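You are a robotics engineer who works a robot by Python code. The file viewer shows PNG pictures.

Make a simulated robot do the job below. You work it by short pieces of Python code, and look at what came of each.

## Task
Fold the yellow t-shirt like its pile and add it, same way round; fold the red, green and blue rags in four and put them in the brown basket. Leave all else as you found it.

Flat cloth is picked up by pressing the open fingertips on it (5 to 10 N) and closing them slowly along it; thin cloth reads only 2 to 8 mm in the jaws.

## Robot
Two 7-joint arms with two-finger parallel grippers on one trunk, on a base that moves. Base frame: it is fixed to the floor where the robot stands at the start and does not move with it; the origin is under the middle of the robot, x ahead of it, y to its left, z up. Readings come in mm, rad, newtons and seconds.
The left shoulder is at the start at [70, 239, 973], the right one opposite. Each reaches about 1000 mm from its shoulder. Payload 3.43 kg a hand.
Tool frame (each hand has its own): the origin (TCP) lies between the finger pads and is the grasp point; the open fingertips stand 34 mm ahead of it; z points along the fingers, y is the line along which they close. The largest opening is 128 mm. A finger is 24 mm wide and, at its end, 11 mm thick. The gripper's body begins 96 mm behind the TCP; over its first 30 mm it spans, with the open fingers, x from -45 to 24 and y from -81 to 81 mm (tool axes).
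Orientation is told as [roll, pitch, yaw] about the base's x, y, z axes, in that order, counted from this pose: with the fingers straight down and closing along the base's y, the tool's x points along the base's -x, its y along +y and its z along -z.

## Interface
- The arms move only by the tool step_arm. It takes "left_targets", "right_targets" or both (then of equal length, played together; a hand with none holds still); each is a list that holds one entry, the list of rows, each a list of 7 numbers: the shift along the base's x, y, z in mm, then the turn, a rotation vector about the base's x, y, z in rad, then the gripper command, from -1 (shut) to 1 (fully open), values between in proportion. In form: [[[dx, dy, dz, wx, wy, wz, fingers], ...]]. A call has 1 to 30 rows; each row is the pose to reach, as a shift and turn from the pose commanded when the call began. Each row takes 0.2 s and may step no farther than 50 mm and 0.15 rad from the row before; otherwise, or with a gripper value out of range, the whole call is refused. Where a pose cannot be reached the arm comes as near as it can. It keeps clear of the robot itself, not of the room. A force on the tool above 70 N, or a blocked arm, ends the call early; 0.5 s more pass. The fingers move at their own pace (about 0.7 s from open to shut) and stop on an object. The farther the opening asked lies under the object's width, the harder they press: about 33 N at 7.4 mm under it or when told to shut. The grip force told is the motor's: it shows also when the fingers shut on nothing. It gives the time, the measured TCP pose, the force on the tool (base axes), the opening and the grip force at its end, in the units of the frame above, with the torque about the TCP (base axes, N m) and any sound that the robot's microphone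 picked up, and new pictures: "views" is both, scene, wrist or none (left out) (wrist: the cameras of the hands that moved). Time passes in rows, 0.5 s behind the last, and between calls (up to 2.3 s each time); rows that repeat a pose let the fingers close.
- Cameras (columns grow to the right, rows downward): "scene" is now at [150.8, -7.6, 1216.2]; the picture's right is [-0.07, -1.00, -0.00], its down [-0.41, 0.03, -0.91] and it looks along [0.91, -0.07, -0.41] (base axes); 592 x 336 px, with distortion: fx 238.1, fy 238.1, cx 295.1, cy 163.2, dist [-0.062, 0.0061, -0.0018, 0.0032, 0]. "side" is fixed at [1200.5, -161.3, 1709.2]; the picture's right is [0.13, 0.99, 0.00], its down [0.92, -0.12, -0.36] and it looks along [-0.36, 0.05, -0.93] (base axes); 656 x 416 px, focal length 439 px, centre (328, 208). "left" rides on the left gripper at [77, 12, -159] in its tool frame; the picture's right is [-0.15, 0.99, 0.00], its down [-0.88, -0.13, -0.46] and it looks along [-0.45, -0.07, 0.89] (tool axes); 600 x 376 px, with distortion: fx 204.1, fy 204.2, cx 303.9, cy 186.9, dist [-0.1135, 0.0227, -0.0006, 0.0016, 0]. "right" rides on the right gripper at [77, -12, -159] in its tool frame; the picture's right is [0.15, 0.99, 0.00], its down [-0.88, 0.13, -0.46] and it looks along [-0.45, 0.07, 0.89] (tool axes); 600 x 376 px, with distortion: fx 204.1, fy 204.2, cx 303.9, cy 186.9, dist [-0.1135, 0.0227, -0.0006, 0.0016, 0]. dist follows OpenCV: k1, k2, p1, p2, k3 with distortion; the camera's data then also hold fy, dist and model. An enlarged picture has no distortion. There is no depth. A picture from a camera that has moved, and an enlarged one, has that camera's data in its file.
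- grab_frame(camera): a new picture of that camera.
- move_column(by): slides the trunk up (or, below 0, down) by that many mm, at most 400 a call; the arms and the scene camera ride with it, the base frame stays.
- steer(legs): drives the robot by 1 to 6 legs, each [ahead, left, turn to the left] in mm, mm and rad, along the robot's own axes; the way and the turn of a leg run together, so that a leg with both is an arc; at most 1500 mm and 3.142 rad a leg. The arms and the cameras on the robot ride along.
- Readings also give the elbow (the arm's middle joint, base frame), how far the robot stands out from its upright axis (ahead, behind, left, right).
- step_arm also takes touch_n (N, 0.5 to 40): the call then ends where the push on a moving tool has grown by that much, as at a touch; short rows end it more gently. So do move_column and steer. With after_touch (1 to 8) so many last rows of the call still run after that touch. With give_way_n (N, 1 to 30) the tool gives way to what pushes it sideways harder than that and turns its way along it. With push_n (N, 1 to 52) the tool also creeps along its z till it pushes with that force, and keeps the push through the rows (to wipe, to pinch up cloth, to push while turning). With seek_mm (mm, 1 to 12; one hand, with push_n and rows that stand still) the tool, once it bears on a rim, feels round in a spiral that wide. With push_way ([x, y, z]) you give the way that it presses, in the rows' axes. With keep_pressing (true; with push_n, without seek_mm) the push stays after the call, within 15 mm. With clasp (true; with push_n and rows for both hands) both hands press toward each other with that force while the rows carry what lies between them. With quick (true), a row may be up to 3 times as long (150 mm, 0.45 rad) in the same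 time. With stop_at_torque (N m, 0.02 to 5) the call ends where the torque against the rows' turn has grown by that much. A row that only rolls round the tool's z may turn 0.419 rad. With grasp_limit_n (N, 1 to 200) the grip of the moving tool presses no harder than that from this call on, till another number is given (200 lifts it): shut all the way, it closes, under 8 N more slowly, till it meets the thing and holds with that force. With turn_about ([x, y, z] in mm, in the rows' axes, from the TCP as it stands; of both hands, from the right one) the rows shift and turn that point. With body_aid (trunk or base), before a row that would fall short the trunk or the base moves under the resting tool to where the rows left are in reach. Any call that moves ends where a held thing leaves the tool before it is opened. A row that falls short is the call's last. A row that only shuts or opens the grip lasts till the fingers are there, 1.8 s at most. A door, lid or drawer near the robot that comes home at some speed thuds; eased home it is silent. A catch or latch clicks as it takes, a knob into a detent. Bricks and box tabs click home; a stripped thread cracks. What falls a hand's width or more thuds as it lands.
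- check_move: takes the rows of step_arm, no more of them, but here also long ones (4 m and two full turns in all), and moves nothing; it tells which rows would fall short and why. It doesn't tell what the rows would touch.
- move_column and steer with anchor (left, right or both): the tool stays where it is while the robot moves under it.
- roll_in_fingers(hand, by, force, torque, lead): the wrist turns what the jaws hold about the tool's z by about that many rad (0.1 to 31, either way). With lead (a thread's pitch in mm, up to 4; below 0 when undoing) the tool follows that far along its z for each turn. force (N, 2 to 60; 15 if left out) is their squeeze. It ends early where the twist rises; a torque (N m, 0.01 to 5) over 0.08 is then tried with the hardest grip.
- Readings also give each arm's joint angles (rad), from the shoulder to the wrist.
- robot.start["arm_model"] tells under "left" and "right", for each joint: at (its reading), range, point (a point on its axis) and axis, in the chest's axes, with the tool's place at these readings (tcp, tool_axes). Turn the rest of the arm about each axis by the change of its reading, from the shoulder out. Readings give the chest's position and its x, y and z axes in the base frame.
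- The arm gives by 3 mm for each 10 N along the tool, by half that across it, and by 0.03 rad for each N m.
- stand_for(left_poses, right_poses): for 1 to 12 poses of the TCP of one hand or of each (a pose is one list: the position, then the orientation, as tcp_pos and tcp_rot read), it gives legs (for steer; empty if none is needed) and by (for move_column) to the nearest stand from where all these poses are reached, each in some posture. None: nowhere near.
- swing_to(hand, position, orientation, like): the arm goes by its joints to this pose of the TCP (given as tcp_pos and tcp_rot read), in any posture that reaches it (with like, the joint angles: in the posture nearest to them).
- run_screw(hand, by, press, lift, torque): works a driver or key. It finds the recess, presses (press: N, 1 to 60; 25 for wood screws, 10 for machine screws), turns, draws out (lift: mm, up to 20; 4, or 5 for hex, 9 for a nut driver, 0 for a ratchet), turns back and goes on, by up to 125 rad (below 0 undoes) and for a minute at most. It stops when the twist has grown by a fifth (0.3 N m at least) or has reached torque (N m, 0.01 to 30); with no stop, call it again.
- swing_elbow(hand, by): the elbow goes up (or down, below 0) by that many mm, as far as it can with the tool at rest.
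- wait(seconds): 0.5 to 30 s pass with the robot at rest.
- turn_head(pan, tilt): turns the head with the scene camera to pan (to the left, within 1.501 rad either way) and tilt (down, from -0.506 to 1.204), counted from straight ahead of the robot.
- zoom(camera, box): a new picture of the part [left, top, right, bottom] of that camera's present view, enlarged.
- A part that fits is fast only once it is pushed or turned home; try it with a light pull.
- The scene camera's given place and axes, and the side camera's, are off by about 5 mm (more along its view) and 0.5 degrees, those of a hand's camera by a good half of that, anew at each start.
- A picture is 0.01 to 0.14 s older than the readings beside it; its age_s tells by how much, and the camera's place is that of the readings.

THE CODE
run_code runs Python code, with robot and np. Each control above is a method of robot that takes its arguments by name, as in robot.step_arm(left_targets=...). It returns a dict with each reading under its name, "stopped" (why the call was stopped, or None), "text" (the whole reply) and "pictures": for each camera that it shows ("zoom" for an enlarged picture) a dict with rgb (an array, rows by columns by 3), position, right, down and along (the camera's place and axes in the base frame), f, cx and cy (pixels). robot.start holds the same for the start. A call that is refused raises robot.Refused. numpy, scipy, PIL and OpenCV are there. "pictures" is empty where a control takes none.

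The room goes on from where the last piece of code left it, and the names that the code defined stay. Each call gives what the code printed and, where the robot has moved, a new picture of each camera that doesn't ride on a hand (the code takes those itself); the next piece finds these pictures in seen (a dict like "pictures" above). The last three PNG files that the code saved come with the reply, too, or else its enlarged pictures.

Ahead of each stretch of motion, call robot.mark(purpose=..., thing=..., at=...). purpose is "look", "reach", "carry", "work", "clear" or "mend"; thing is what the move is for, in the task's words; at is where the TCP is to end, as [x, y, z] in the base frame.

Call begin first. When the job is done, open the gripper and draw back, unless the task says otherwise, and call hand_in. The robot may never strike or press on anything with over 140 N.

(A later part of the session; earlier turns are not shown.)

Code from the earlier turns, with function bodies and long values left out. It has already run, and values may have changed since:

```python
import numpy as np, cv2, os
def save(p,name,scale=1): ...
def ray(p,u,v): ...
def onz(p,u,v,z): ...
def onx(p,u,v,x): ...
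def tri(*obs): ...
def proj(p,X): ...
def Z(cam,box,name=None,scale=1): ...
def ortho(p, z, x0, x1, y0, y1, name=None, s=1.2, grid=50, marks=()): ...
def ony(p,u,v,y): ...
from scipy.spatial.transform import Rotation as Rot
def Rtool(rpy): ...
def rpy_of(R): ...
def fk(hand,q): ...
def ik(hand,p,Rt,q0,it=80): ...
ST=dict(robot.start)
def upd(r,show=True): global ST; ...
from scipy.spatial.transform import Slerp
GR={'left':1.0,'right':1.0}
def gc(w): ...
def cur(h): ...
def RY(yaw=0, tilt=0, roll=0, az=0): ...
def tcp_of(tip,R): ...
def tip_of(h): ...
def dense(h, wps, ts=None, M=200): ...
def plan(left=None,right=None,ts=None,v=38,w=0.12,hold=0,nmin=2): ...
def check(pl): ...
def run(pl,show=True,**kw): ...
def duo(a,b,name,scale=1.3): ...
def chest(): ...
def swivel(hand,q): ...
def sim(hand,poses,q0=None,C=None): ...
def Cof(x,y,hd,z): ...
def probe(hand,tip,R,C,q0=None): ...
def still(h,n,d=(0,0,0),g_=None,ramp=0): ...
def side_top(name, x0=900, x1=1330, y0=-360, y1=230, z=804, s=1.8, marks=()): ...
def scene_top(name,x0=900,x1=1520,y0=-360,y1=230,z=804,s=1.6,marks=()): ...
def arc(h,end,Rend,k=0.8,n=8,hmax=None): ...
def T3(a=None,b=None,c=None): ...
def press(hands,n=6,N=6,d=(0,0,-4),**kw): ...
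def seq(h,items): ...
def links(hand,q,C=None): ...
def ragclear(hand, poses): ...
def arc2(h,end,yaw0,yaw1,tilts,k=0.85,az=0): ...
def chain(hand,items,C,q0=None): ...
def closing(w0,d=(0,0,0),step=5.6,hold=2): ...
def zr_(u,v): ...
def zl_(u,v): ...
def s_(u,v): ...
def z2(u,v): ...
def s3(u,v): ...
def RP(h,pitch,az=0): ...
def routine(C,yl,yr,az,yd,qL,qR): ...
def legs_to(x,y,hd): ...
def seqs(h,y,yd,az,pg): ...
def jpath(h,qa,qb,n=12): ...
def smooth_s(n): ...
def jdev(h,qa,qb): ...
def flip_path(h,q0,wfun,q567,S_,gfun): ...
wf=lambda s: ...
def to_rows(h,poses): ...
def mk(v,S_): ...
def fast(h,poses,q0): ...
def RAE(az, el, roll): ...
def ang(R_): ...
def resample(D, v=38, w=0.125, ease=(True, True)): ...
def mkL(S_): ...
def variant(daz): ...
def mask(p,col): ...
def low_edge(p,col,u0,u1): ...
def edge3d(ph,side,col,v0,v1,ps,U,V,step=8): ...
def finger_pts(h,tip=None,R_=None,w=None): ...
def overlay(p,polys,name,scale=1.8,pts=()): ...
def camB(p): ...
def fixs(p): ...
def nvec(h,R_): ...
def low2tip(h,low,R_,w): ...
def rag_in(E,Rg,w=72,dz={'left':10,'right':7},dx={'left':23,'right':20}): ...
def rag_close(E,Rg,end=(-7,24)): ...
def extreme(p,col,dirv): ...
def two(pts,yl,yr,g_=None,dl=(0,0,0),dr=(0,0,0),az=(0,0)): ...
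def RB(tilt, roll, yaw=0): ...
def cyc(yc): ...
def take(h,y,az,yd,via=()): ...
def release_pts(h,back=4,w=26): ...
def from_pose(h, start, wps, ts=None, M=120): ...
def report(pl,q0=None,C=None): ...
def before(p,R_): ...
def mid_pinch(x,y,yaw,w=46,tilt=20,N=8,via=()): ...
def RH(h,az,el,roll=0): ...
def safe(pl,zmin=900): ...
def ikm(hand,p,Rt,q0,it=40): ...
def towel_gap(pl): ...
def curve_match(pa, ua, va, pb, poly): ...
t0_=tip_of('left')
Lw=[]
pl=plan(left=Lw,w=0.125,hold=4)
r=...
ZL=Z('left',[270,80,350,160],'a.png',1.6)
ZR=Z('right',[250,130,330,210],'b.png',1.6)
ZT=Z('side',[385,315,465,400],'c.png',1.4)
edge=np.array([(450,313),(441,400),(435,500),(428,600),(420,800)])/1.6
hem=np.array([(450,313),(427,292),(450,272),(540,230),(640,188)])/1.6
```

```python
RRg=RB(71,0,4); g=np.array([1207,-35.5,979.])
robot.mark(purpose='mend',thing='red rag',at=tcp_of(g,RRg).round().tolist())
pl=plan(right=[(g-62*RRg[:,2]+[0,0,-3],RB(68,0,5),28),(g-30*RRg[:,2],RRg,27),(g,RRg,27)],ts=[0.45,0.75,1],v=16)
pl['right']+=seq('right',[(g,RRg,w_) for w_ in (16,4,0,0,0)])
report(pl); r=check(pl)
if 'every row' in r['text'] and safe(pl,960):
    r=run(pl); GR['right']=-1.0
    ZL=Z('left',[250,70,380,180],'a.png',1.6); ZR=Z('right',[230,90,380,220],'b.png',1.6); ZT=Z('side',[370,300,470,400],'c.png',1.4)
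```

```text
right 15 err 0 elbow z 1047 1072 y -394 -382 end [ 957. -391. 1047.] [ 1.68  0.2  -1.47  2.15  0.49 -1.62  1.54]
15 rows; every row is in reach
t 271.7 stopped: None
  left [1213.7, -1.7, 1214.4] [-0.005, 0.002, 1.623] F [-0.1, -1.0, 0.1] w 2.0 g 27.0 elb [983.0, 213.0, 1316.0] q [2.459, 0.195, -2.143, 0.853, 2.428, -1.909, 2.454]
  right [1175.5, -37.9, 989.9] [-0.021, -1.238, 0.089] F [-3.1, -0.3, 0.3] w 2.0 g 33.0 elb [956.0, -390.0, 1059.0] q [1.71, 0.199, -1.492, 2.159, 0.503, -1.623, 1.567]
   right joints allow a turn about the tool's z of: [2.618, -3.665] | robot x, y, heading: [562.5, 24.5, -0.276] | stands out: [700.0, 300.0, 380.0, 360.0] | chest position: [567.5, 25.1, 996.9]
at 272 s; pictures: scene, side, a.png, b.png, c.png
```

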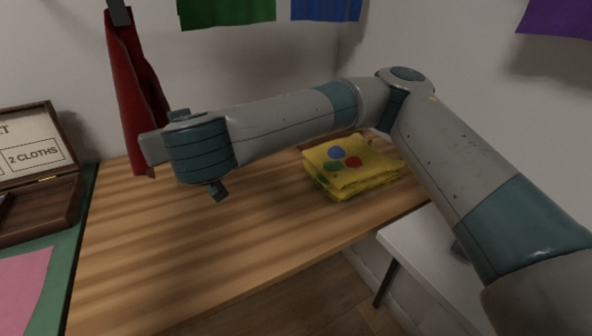

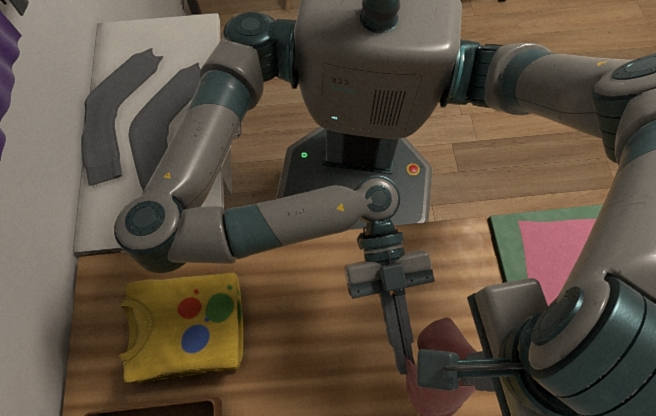

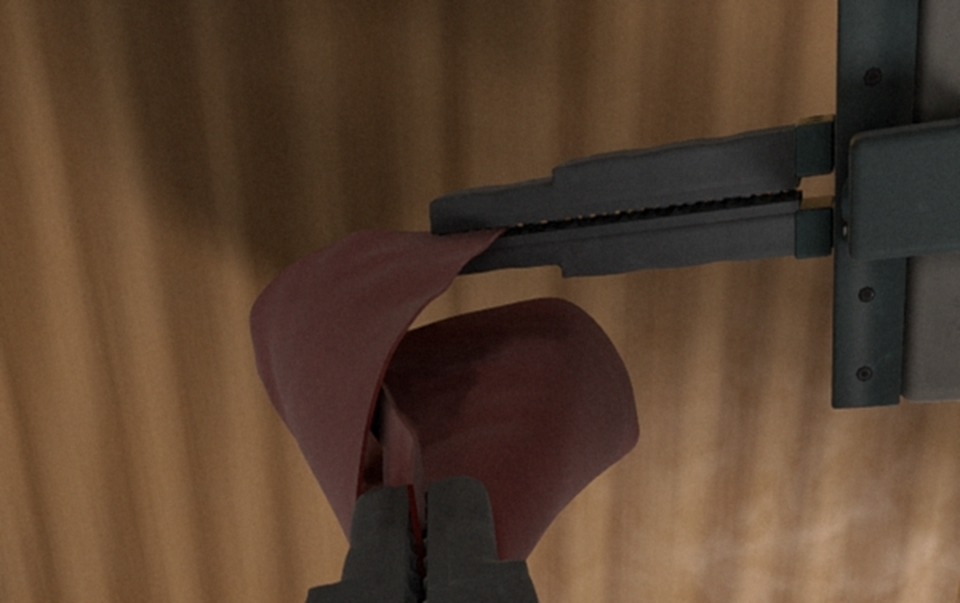

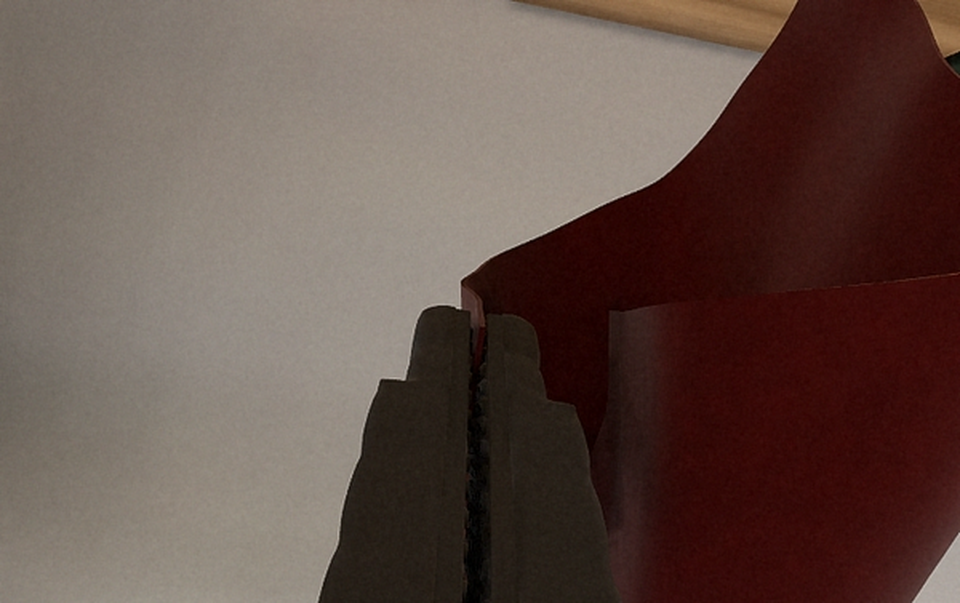

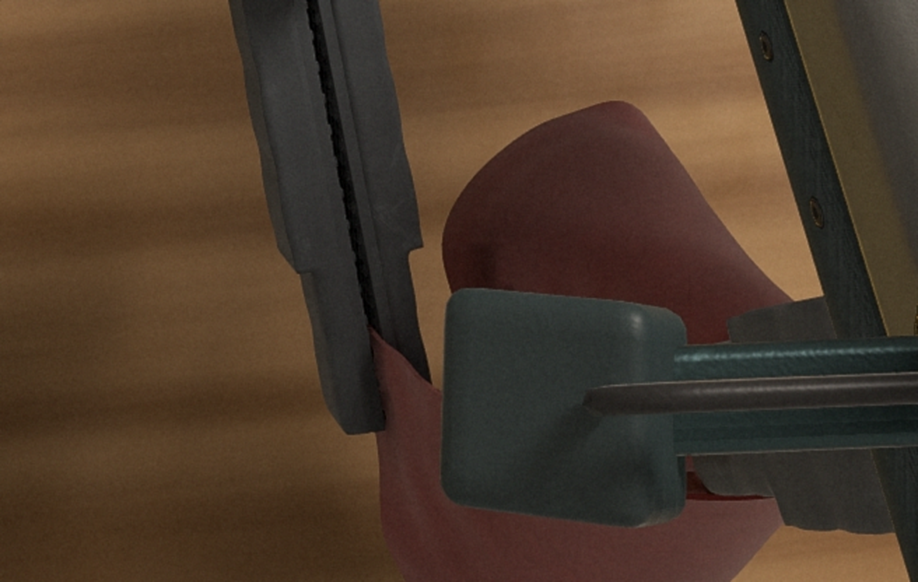

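```python
Rr0=cur('right')[1]; slr=Slerp([0,1],Rot.from_matrix([Rr0,RP('right',-18)]))
Lw=[((1212,20,1178),RY(47,3),None),((1210,55,1165),RY(0,14),None),((1207,100,1138),RY(-48,40),None),((1205,138,1105),RY(-90,72),None)]
Rw=[((1207,-58,990),slr(0.12).as_matrix(),None),((1206,-84,1020),slr(0.4).as_matrix(),None),((1205,-100,1065),slr(0.75).as_matrix(),None),((1205,-100,1105),slr(1).as_matrix(),None)]
print(np.abs(RY(-90,72)-RP('left',-18)).max())
pl=plan(left=Lw,right=Rw,w=0.135,hold=0); report(pl); r=check(pl)
print('grip gap',[int(np.linalg.norm(a[0]+34*a[1][:,2]-b[0]-34*b[1][:,2])) for a,b in zip(pl['left'],pl['right'])][::3],towel_gap(pl))
if 'every row' in r['text'] and safe(pl,960):
    r=run(pl)
    ZS=fixs(Z('scene',[20,20,280,230],'a.png',1.6)); ZT=Z('side',[330,300,620,416],'c.png',1.6)
    HL=robot.grab_frame(camera='left')['pictures']['left']; HR=robot.grab_frame(camera='right')['pictures']['right']; duo(HL,HR,'b.png',1.3)
```

```text
2.220446049250313e-16
left 28 err 0 elbow z 1277 1326 y 208 463 end [ 931.  464. 1277.] [ 2.67  0.78 -2.17  2.45  1.   -1.49  0.32]
right 28 err 0 elbow z 1058 1264 y -429 -391 end [ 843. -412. 1264.] [ 2.28  0.32 -1.79  2.1   0.86 -1.26  0.2 ]
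28 rows; every row is in reach
grip gap [204, 204, 203, 201, 200, 203, 210, 217, 228, 238] 71
t 278.0 stopped: None
  left [1172.8, 138.4, 1115.5] [1.257, -0.007, -1.565] F [-3.5, 0.1, -1.2] w 2.0 g 26.5 elb [953.0, 470.0, 1251.0] q [2.56, 0.826, -2.016, 2.459, 1.0, -1.597, 0.269]
  right [1172.7, -99.0, 1115.8] [-1.255, -0.007, 1.569] F [-2.9, -0.8, 0.1] w 2.0 g 33.4 elb [843.0, -413.0, 1265.0] q [2.285, 0.323, -1.78, 2.103, 0.869, -1.271, 0.211]
   left joints allow a turn about the tool's z of: [3.491, -2.967] | right joints allow a turn about the tool's z of: [3.84, -4.014] | robot x, y, heading: [562.5, 24.5, -0.276] | stands out: [660.0, 300.0, 620.0, 410.0] | chest position: [566.8, 25.8, 997.4]
at 279 s; pictures: scene, side, a.png, c.png, b.png
```

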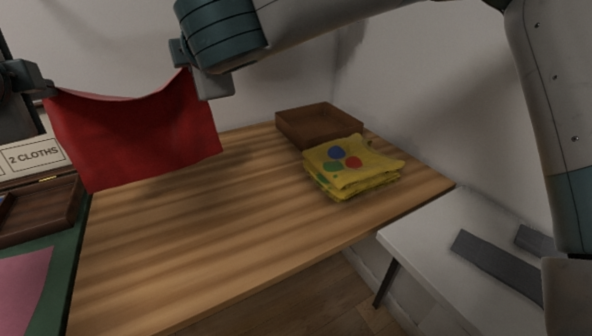

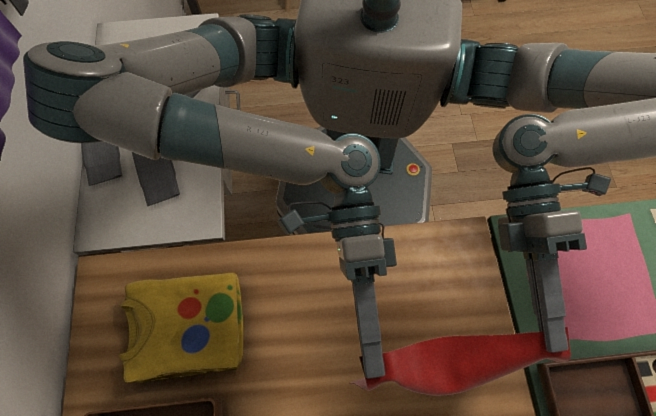

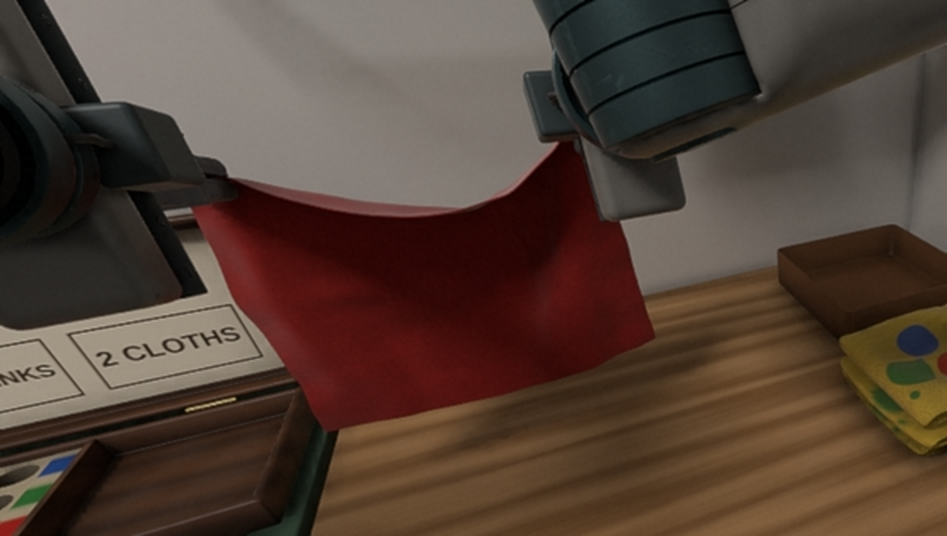

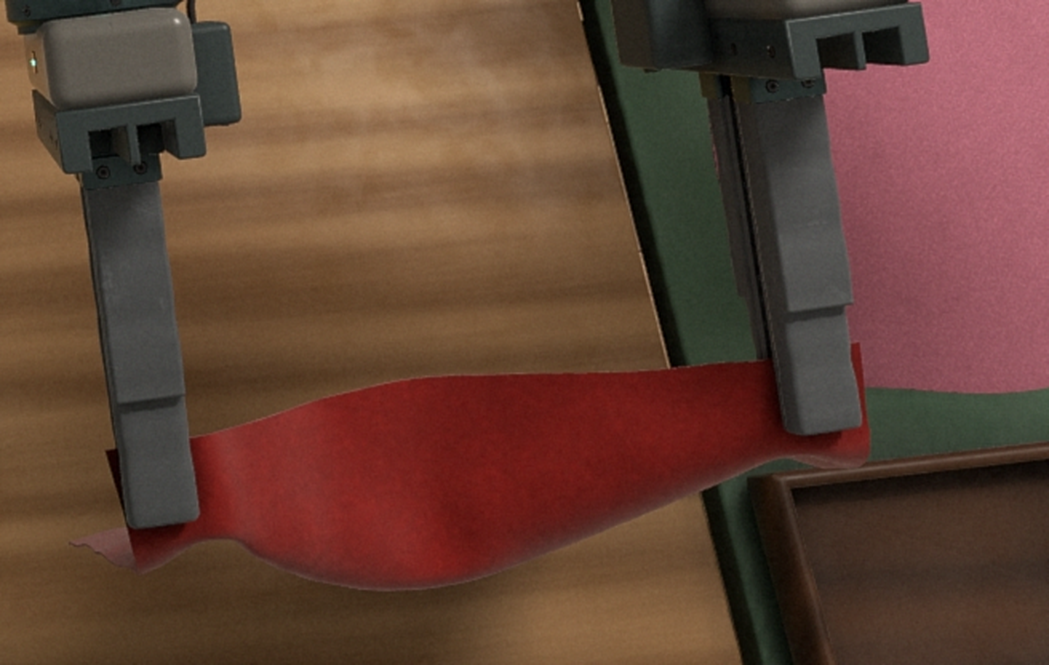

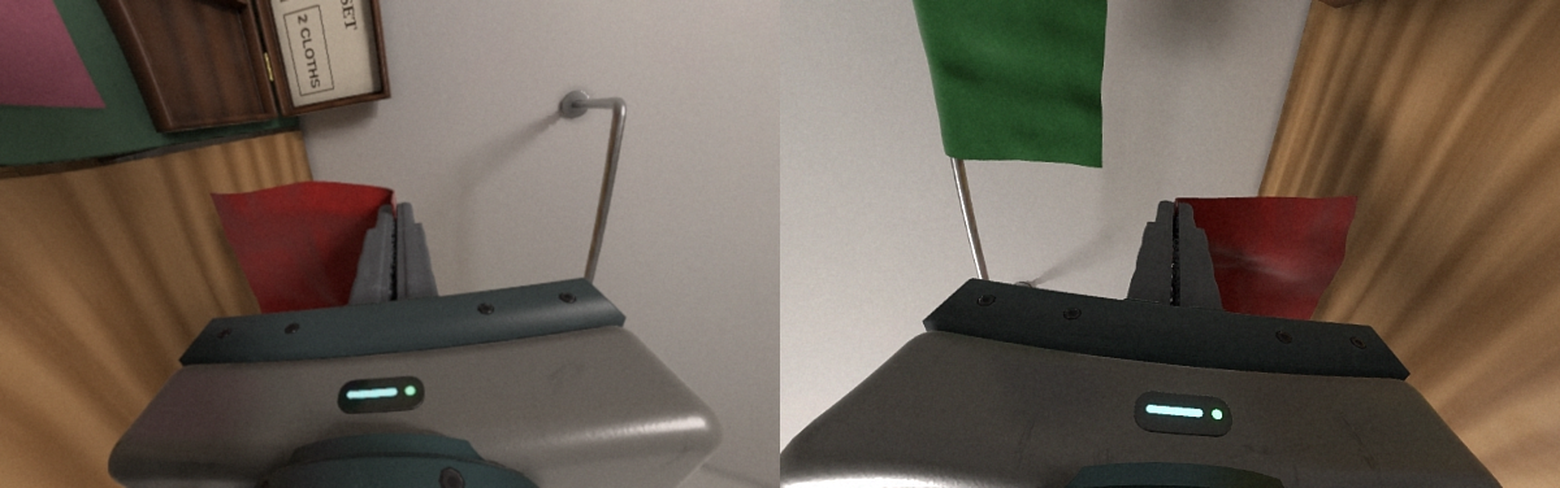

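```python
HL=robot.grab_frame(camera='left')['pictures']['left']; HR=robot.grab_frame(camera='right')['pictures']['right']; ZS=fixs(Z('scene',[20,20,280,230]))
a_=extreme(HL,'red',(-1,-0.6)); b_=extreme(HR,'red',(1,-0.6)); cl=extreme(ZS,'red',(-0.5,1)); cr=extreme(ZS,'red',(1,0.6)); print(a_,b_,cl,cr)
print('L',tri((HL,*a_),(ZS,*cl))); print('R',tri((HR,*b_),(ZS,*cr)))
for nm,(u_,v_) in dict(Rc=(106,451),Rin=(191,438),Lc=(860,343),Lin=(772,361),Rt1=(130,528),Rt2=(200,521),Lt1=(787,434),Lt2=(862,428)).items():
    print(nm,onz(ZT,u_/1.6,v_/1.6,1112+(3 if 't' in nm else 0)).round())
edge=np.array([(232,180),(300,205),(380,217),(440,215),(490,200),(530,172),(558,143)])/1.6
for a_ in ((300,403),(415,378),(520,374),(620,371)): 
    o,d=ray(ZT,a_[0]/1.6,a_[1]/1.6); X=o+np.outer(np.arange(560,760,1.),d); uv=proj(ZS,X); i=np.abs(uv[:,1]-np.interp(uv[:,0],edge[:,0],edge[:,1])).argmin(); print(X[i].round())
overlay(ZS,[],'a.png',1.6)
```

```text
(159.0, 150.0) (444.0, 151.0) (128.0, 334.0) (411.0, 211.0)
L (array([1136.113593  ,  198.58169585,  930.32672653]), [45.0, 45.0])
R (array([1216.80295816, -123.96750566,  891.38730797]), [0.7, 0.7])
Rc [1181. -118. 1112.]
Rin [1180.  -87. 1112.]
Lc [1180.  161. 1112.]
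Lin [1182.  127. 1112.]
Rt1 [1207. -114. 1115.]
Rt2 [1208.  -89. 1115.]
Lt1 [1207.  123. 1115.]
Lt2 [1208.  150. 1115.]
[1173.  -42. 1091.]
[1169.    6. 1076.]
[1173.   46. 1077.]
[1177.   81. 1087.]
at 279 s; pictures: a.png
```

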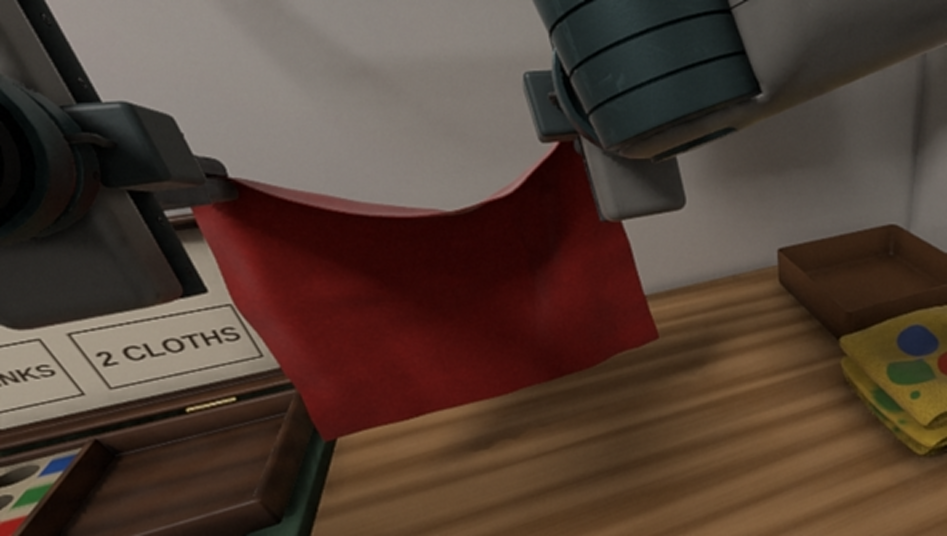

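```python
robot.mark(purpose='work',thing='red rag',at=[1274,-114,932])
pl=plan(**two([(1192,1052,-24),(1203,1016,-27),(1255,961,-31),(1302,912,-35)],138,-114),ts=[0.24,0.42,0.72,1],v=17); r=check(pl); report(pl)
if 'every row' in r['text'] and safe(pl,960):
    r=run(pl)
    HL=robot.grab_frame(camera='left')['pictures']['left']; HR=robot.grab_frame(camera='right')['pictures']['right']; duo(HL,HR,'a.png',1.3)
    ST_=side_top('b.png',x0=1130,x1=1330,y0=-200,y1=230,z=802,s=2.2)
    print(onz(HL,*extreme(HL,'red',(-1,-0.6)),802).round(),onz(HR,*extreme(HR,'red',(1,-0.6)),802).round())
```

```text
16 rows; every row is in reach
left 16 err 4 elbow z 1163 1248 y 457 469 end [1026.  457. 1164.] [ 2.21  0.84 -2.17  2.23  0.85 -1.33  0.23]
right 16 err 0 elbow z 1163 1262 y -426 -395 end [ 921. -396. 1163.] [ 2.    0.23 -1.93  1.8   0.9  -1.05  0.05]
t 283.7 stopped: None
  left [1274.3, 137.8, 931.3] [0.963, 0.0, -1.579] F [-2.5, -0.6, -1.5] w 2.0 g 26.9 elb [1023.0, 459.0, 1166.0] q [2.218, 0.848, -2.176, 2.248, 0.841, -1.332, 0.229]
  right [1273.7, -113.9, 931.2] [-0.962, 0.003, 1.573] F [-1.6, -0.6, 0.1] w 2.0 g 32.6 elb [920.0, -398.0, 1164.0] q [2.002, 0.236, -1.927, 1.815, 0.89, -1.061, 0.052]
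   left joints allow a turn about the tool's z of: [3.316, -3.491] | right joints allow a turn about the tool's z of: [4.363, -3.665] | robot x, y, heading: [562.5, 24.5, -0.276] | stands out: [760.0, 300.0, 630.0, 380.0] | chest position: [567.6, 25.8, 997.4]
[1209.  160.  802.] [1209. -135.  802.]
at 284 s; pictures: scene, side, a.png, b.png
```

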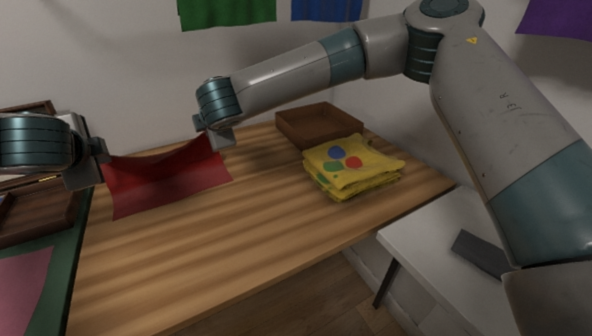

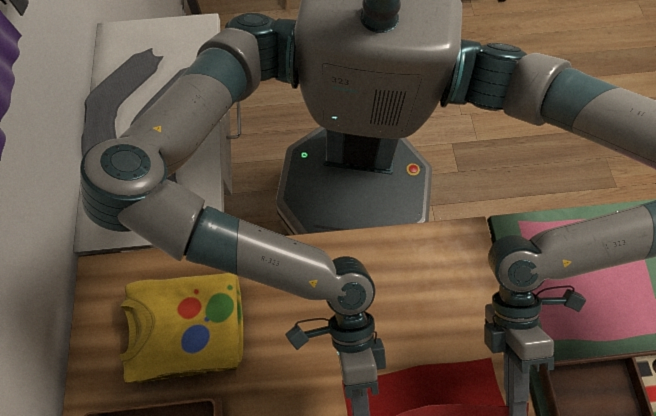

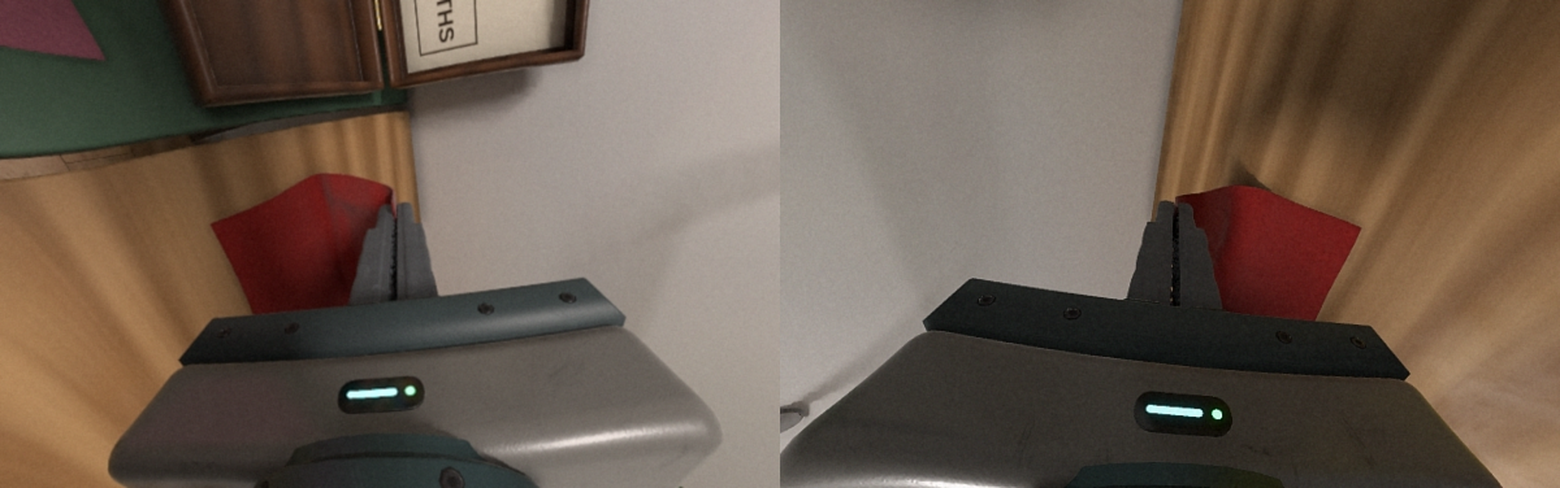

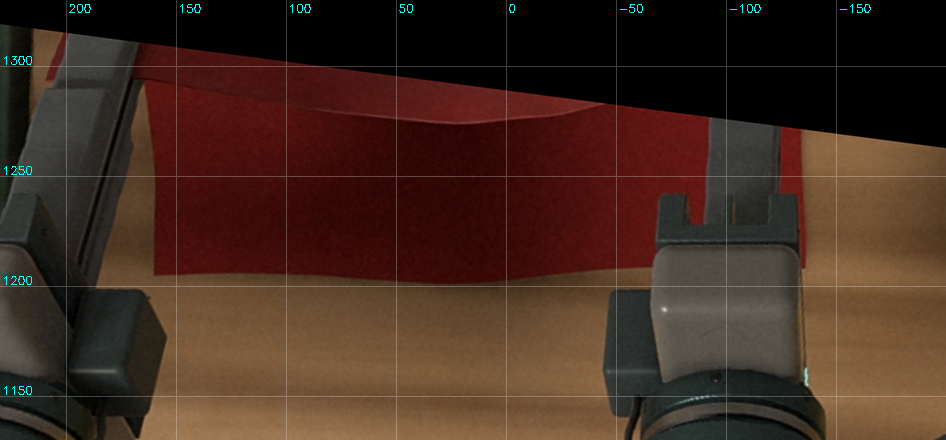

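```python
def release_from(h,t,R_,back=4,w=26):
    n_=nvec(h,R_); a=np.array(t,float)+[-back,0,-1]
    return [(a+n_*3,R_,8),(a+n_*9,R_,20),(a+n_*(w/2-1)+[-3,0,0],R_,w),(a+n_*(w/2-1)+[-14,0,0],R_,w+2),(a+n_*(w/2-1)+[-30,0,2],R_,w+2)]
def second_half(xl,xr,yl,yr,hover,waitL):
    tl,tr=tip_of('left'),tip_of('right'); W={}
    for h,t,x_,y_ in (('left',tl,xl,yl),('right',tr,xr,yr)):
        W[h]=[((t[0]+2,t[1],t[2]-0.33*(t[2]-814)),RP(h,-37),None),((x_+0.56*(t[0]-x_),(t[1]+y_)/2,814+0.29*(t[2]-814)),RP(h,-39),None),((x_,y_,814),RP(h,-40),None)]
    p1=plan(**W,ts=[0.27,0.63,1],v=16)
    rel={h:release_from(h,W[h][-1][0],W[h][-1][1]) for h in W}
    D={'left':from_pose('left',rel['left'][-1],[(rel['left'][-1][0]+[-12,4,35],RP('left',-41),None),waitL],ts=[0.25,1]),
       'right':from_pose('right',rel['right'][-1],[(rel['right'][-1][0]+[-12,0,30],RP('right',-44),None),hover],ts=[0.15,1])}
    p2=resample(D,v=30,ease=(False,True))
    return p1,{h:seq(h,rel[h])+p2[h] for h in rel}
p1,p2=second_half(1229,1231,138,-114,((1262,-118,862),RY(0,0),36),((1235,150,985),RP('left',-42),40))
pl={h:p1[h]+p2[h] for h in p1}; report(pl); r=check(pl); print(towel_gap(pl))
if 'every row' in r['text'] and safe(pl,960):
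    run(p1,show=False); robot.mark(purpose='reach',thing='red rag',at=[1268,-118,836]); r=run(p2)
    HR=robot.grab_frame(camera='right')['pictures']['right']; ortho(HR,803,1170,1370,-180,200,'a.png',s=2.6)
    ZR=Z('right',[170,50,400,230],'b.png',1.6); scene_top('c.png',x0=1150,x1=1400,y0=-200,y1=220,s=2)
```

```text
left 32 err 12 elbow z 1114 1194 y 447 484 end [ 989.  484. 1195.] [ 2.37  0.9  -2.01  2.28  1.22 -1.45  0.07]
right 32 err 0 elbow z 1108 1165 y -417 -294 end [ 974. -294. 1109.] [ 1.84 -0.02 -1.73  0.91  1.89 -1.61  0.64]
32 rows; left hand would fall short: row 16, 17, 18 (row 16: joint 4 at its end (1 is at the shoulder); short by 6.0 mm and 0.0 rad; another posture of the arm reaches the last pose; with body_aid the robot looks for a place from which the rows are in reach)
84
at 284 s; pictures: scene, side
```

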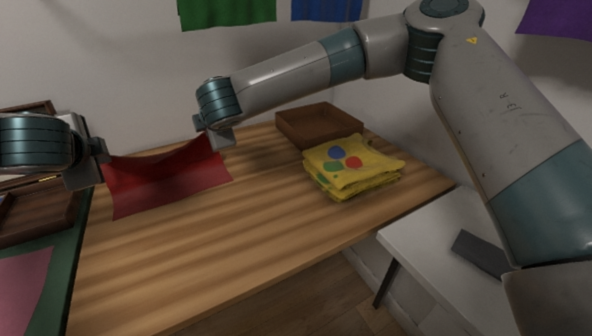

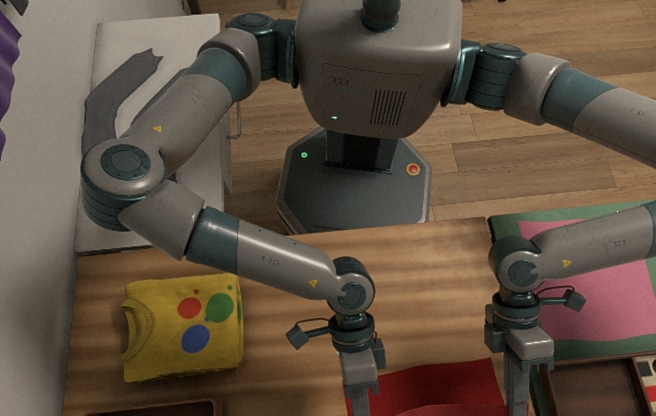

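```python
def second_half(xl,xr,yl,yr,hover,waitL,pf=-47):
    tl,tr=tip_of('left'),tip_of('right'); W={}
    for h,t,x_,y_ in (('left',tl,xl,yl),('right',tr,xr,yr)):
        W[h]=[((t[0]+2,t[1],t[2]-0.33*(t[2]-814)),RP(h,-35+(pf+35)*0.35),None),((x_+0.56*(t[0]-x_),(t[1]+y_)/2,814+0.29*(t[2]-814)),RP(h,-35+(pf+35)*0.7),None),((x_,y_,813),RP(h,pf),None)]
    p1=plan(**W,ts=[0.27,0.63,1],v=16)
    rel={h:release_from(h,W[h][-1][0],W[h][-1][1]) for h in W}
    D={'left':from_pose('left',rel['left'][-1],[(rel['left'][-1][0]+[-6,2,35],RP('left',pf-1),None),waitL],ts=[0.25,1]),
       'right':from_pose('right',rel['right'][-1],[(rel['right'][-1][0]+[-8,0,30],RP('right',pf-4),None),hover],ts=[0.15,1])}
    p2=resample(D,v=30,ease=(False,True))
    return p1,{h:seq(h,rel[h])+p2[h] for h in rel}
p1,p2=second_half(1229,1231,138,-114,((1262,-118,862),RY(0,0),36),((1235,150,985),RP('left',-42),40))
pl={h:p1[h]+p2[h] for h in p1}; report(pl); r=check(pl); print(towel_gap(pl))
if 'every row' in r['text'] and safe(pl,960):
    run(p1,show=False); robot.mark(purpose='reach',thing='red rag',at=[1268,-118,836]); r=run(p2)
    HR=robot.grab_frame(camera='right')['pictures']['right']; ortho(HR,803,1170,1370,-180,200,'a.png',s=2.6)
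    ZR=Z('right',[170,50,400,230],'b.png',1.6); scene_top('c.png',x0=1150,x1=1400,y0=-200,y1=220,s=2)
```

```text
left 32 err 0 elbow z 1130 1201 y 454 482 end [ 985.  483. 1202.] [ 2.39  0.89 -2.05  2.28  1.23 -1.42  0.07]
right 32 err 0 elbow z 1118 1174 y -411 -291 end [ 972. -291. 1119.] [ 1.87 -0.03 -1.8   0.91  1.96 -1.57  0.63]
32 rows; every row is in reach
90
t 291.3 stopped: None
  left [1209.7, 149.9, 1007.7] [0.836, -0.002, -1.571] F [-2.3, -0.6, -1.5] w 40.5 g 0.1 elb [988.0, 484.0, 1194.0] q [2.365, 0.902, -1.993, 2.292, 1.229, -1.459, 0.068]
  right [1262.0, -117.2, 895.9] [-0.005, 0.004, -0.002] F [-0.1, 0.3, 0.0] w 34.3 g 0.0 elb [970.0, -294.0, 1122.0] q [1.883, -0.028, -1.803, 0.929, 1.958, -1.574, 0.644]
   left joints allow a turn about the tool's z of: [3.142, -2.967] | right joints allow a turn about the tool's z of: [2.443, -3.665] | robot x, y, heading: [562.5, 24.5, -0.276] | stands out: [770.0, 300.0, 640.0, 300.0] | chest position: [567.8, 26.2, 997.4]
at 291 s; pictures: scene, side, a.png, b.png, c.png
```

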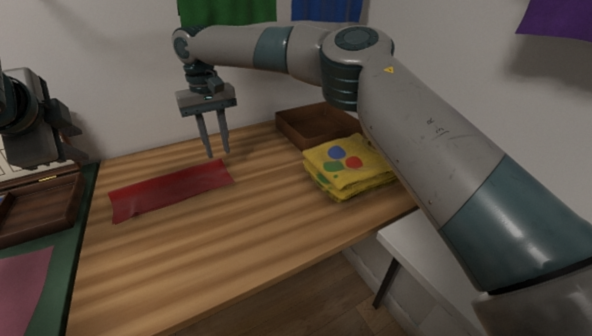

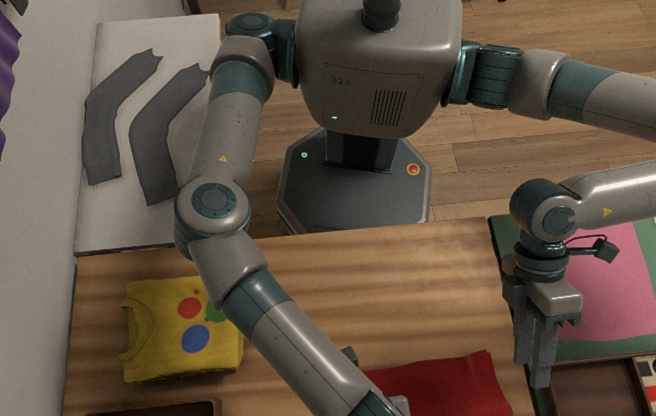

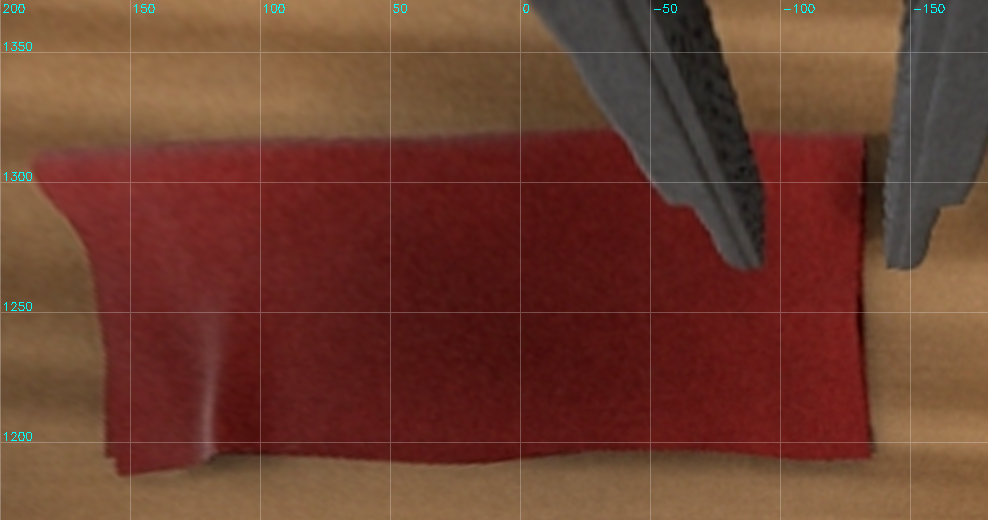

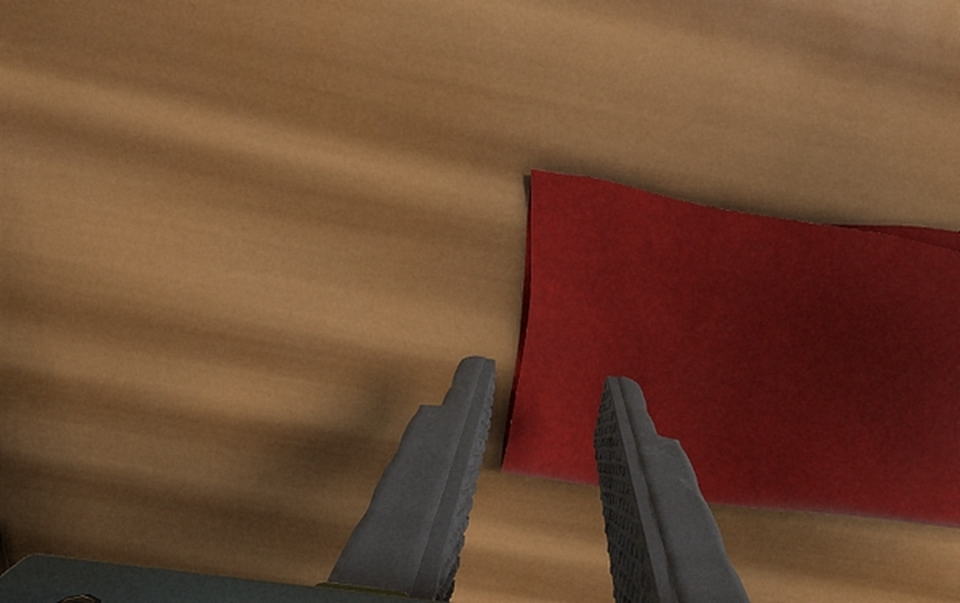

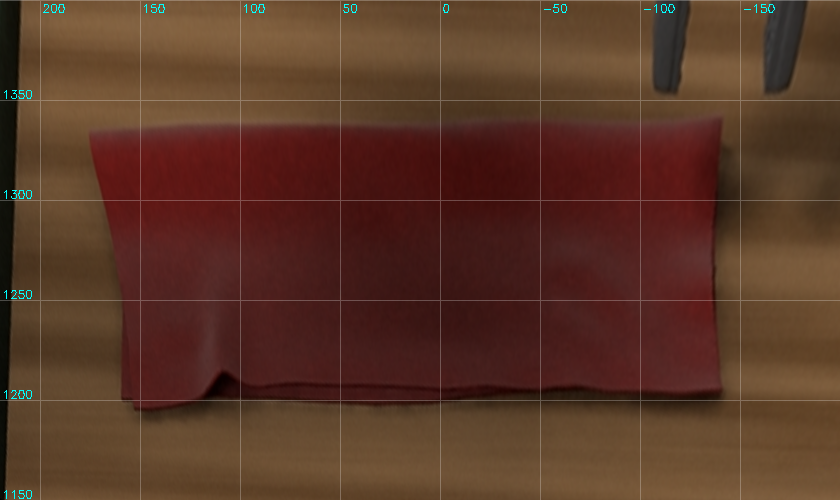

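```python
def edge_pinch(xe,ye,yaw=0,w=38,cover=6,N=8,side=+1):
    # (xe,ye): point on the edge; the cloth lies toward side*(hand's y)
    R_=RY(yaw,0); u=R_[:,1]*side; c0=np.array([xe,ye,0.])+u*(cover+w/2); c0[2]=802.3+6
    pl=plan(right=[(c0,R_,w)],v=22); run(pl,show=False)
    r=robot.step_arm(right_targets=[still('right',5,(0,0,-4),ramp=1)],push_n=N,push_way=[0,0,-1]); upd(r,False); print('pressed',tip_of('right').round(1),ST['right_contact_force'],ST['right_gripper_width'])
    r=upd(robot.step_arm(right_targets=[closing(w,d=u*(w/2-2))],push_n=N,push_way=[0,0,-1])); GR['right']=-1.0
edge_pinch(1253,-130.5)
ZR=Z('right',[200,50,430,230],'a.png',1.6)
robot.mark(purpose='carry',thing='red rag',at=[1250,-80,866])
t=tip_of('right'); r=run(plan(right=[(t+[0,4,12],RY(0,0),None),(t+[0,10,32],RY(0,0),None)],v=12),show=False); print(ST['right_gripper_width'],ST['right_grip_force'])
ZR=Z('right',[200,50,430,230],'b.png',1.6); ZS=Z('scene',[160,135,260,205],'c.png',1.8)
```

```text
pressed [1253.9 -105.4  802.4] [-0.4, 0.3, 9.7] 37.4
t 295.9 stopped: None
  left [1209.1, 150.0, 1008.1] [0.836, -0.002, -1.569] F [-2.1, -0.6, -1.8] w 40.5 g 0.1 elb [988.0, 484.0, 1194.0] q [2.365, 0.902, -1.993, 2.292, 1.229, -1.459, 0.068]
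  right [1253.9, -90.4, 836.3] [0.0, -0.002, -0.002] F [0.8, -2.2, 7.8] w 2.4 g 16.2 elb [978.0, -291.0, 1094.0] q [1.817, -0.04, -1.827, 1.014, 1.918, -1.478, 0.73]
   right joints allow a turn about the tool's z of: [2.443, -3.665] | robot x, y, heading: [562.5, 24.5, -0.278] | stands out: [750.0, 300.0, 640.0, 300.0] | chest position: [567.1, 26.1, 997.5]
2.4 16.7
at 297 s; pictures: scene, side, a.png, b.png, c.png
```

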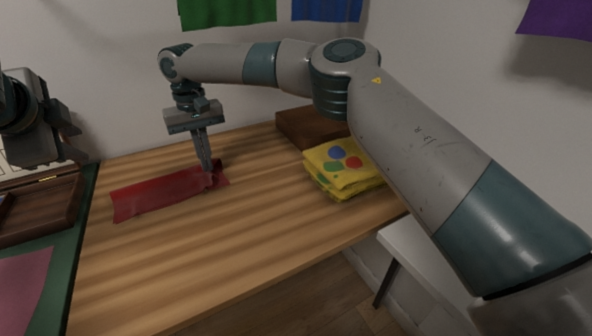

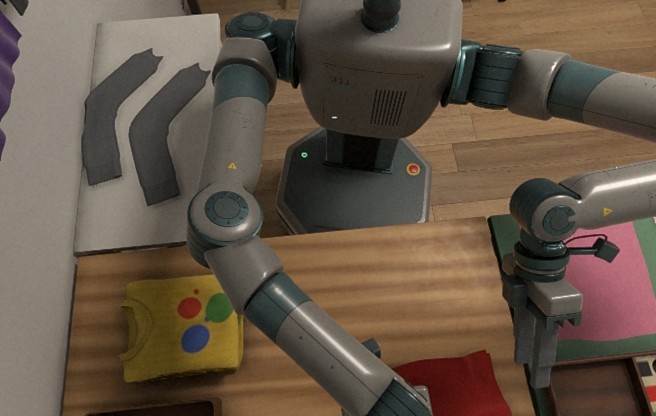

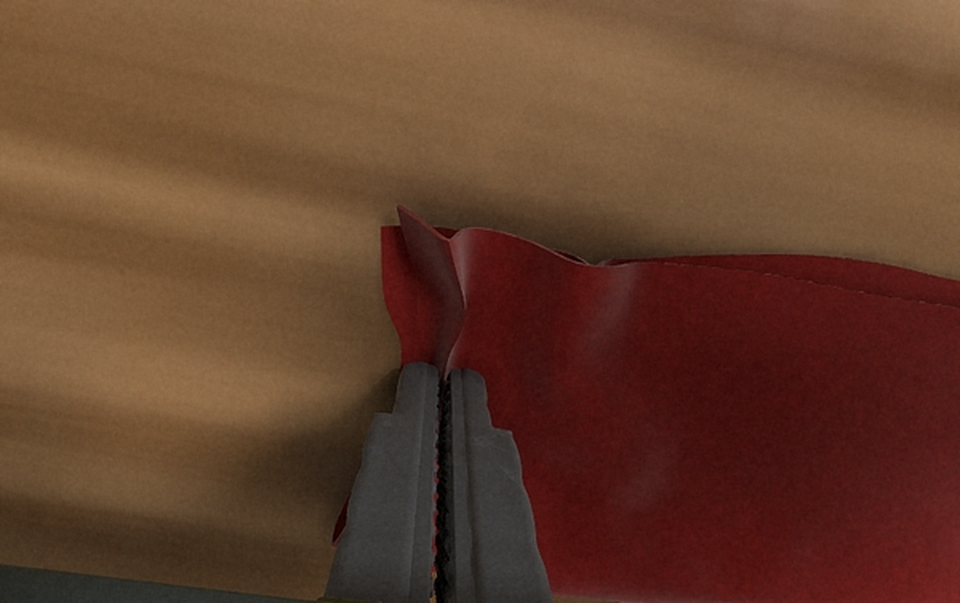

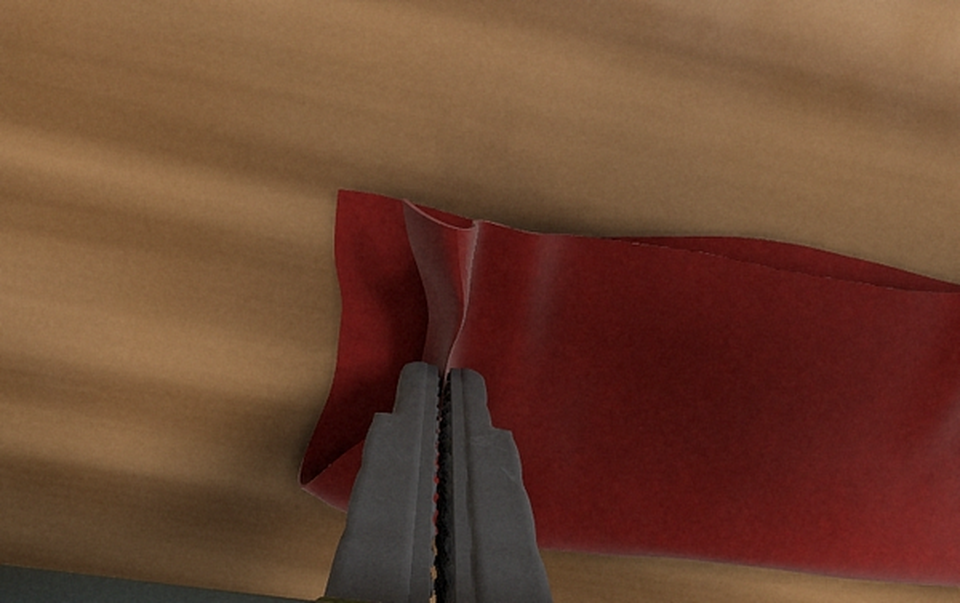

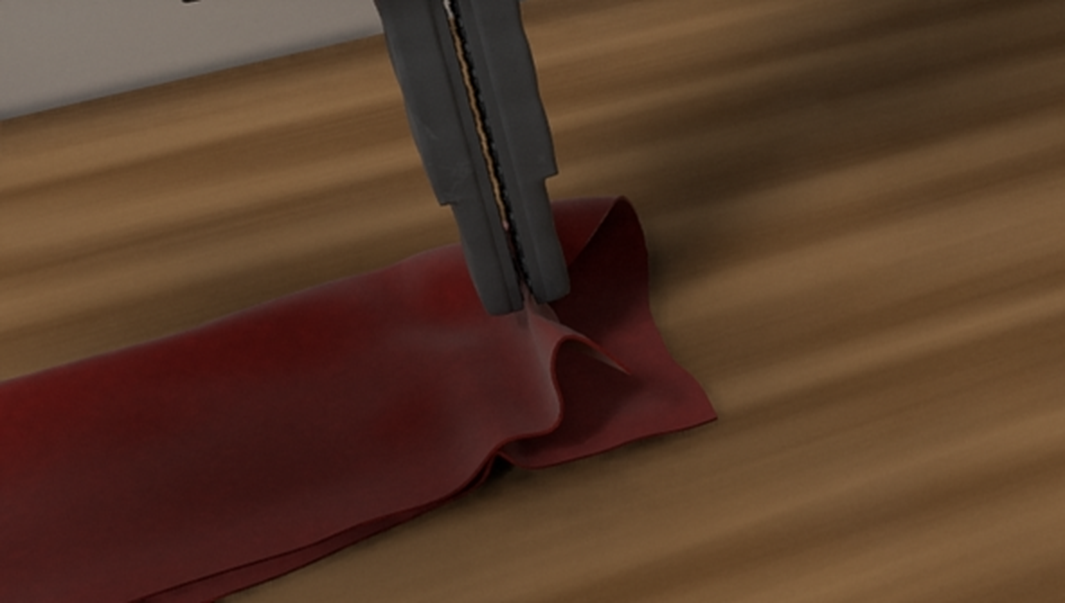

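```python
robot.mark(purpose='mend',thing='red rag',at=[1254,-108,846])
R_=RY(0,0)
pl=plan(right=[((1254,-84,809),R_,None)],v=14)
pl['right']+=seq('right',[((1254,-84-w_/2+1,809+k*1.6),R_,w_) for k,w_ in enumerate((10,22,34,46,50))])
r=run(pl)
ZR=Z('right',[200,50,430,230],'a.png',1.6); ZS=Z('scene',[160,135,260,205],'c.png',1.8)
ortho(ZR,803,1170,1340,-170,-20,'b.png',s=4,grid=10)
```

```text
t 299.6 stopped: None
  left [1209.4, 150.1, 1007.9] [0.836, -0.002, -1.569] F [-2.3, -0.9, -1.2] w 40.5 g 0.2 elb [987.0, 484.0, 1194.0] q [2.365, 0.902, -1.991, 2.292, 1.229, -1.459, 0.068]
  right [1253.6, -107.1, 849.8] [-0.002, 0.0, 0.002] F [0.0, 0.7, 0.0] w 50.7 g 0.1 elb [974.0, -304.0, 1102.0] q [1.836, -0.009, -1.822, 1.028, 1.925, -1.496, 0.712]
   right joints allow a turn about the tool's z of: [2.618, -3.665] | robot x, y, heading: [562.5, 24.5, -0.276] | stands out: [750.0, 300.0, 640.0, 300.0] | chest position: [567.8, 26.2, 997.4]
at 300 s; pictures: scene, side, a.png, c.png, b.png
```

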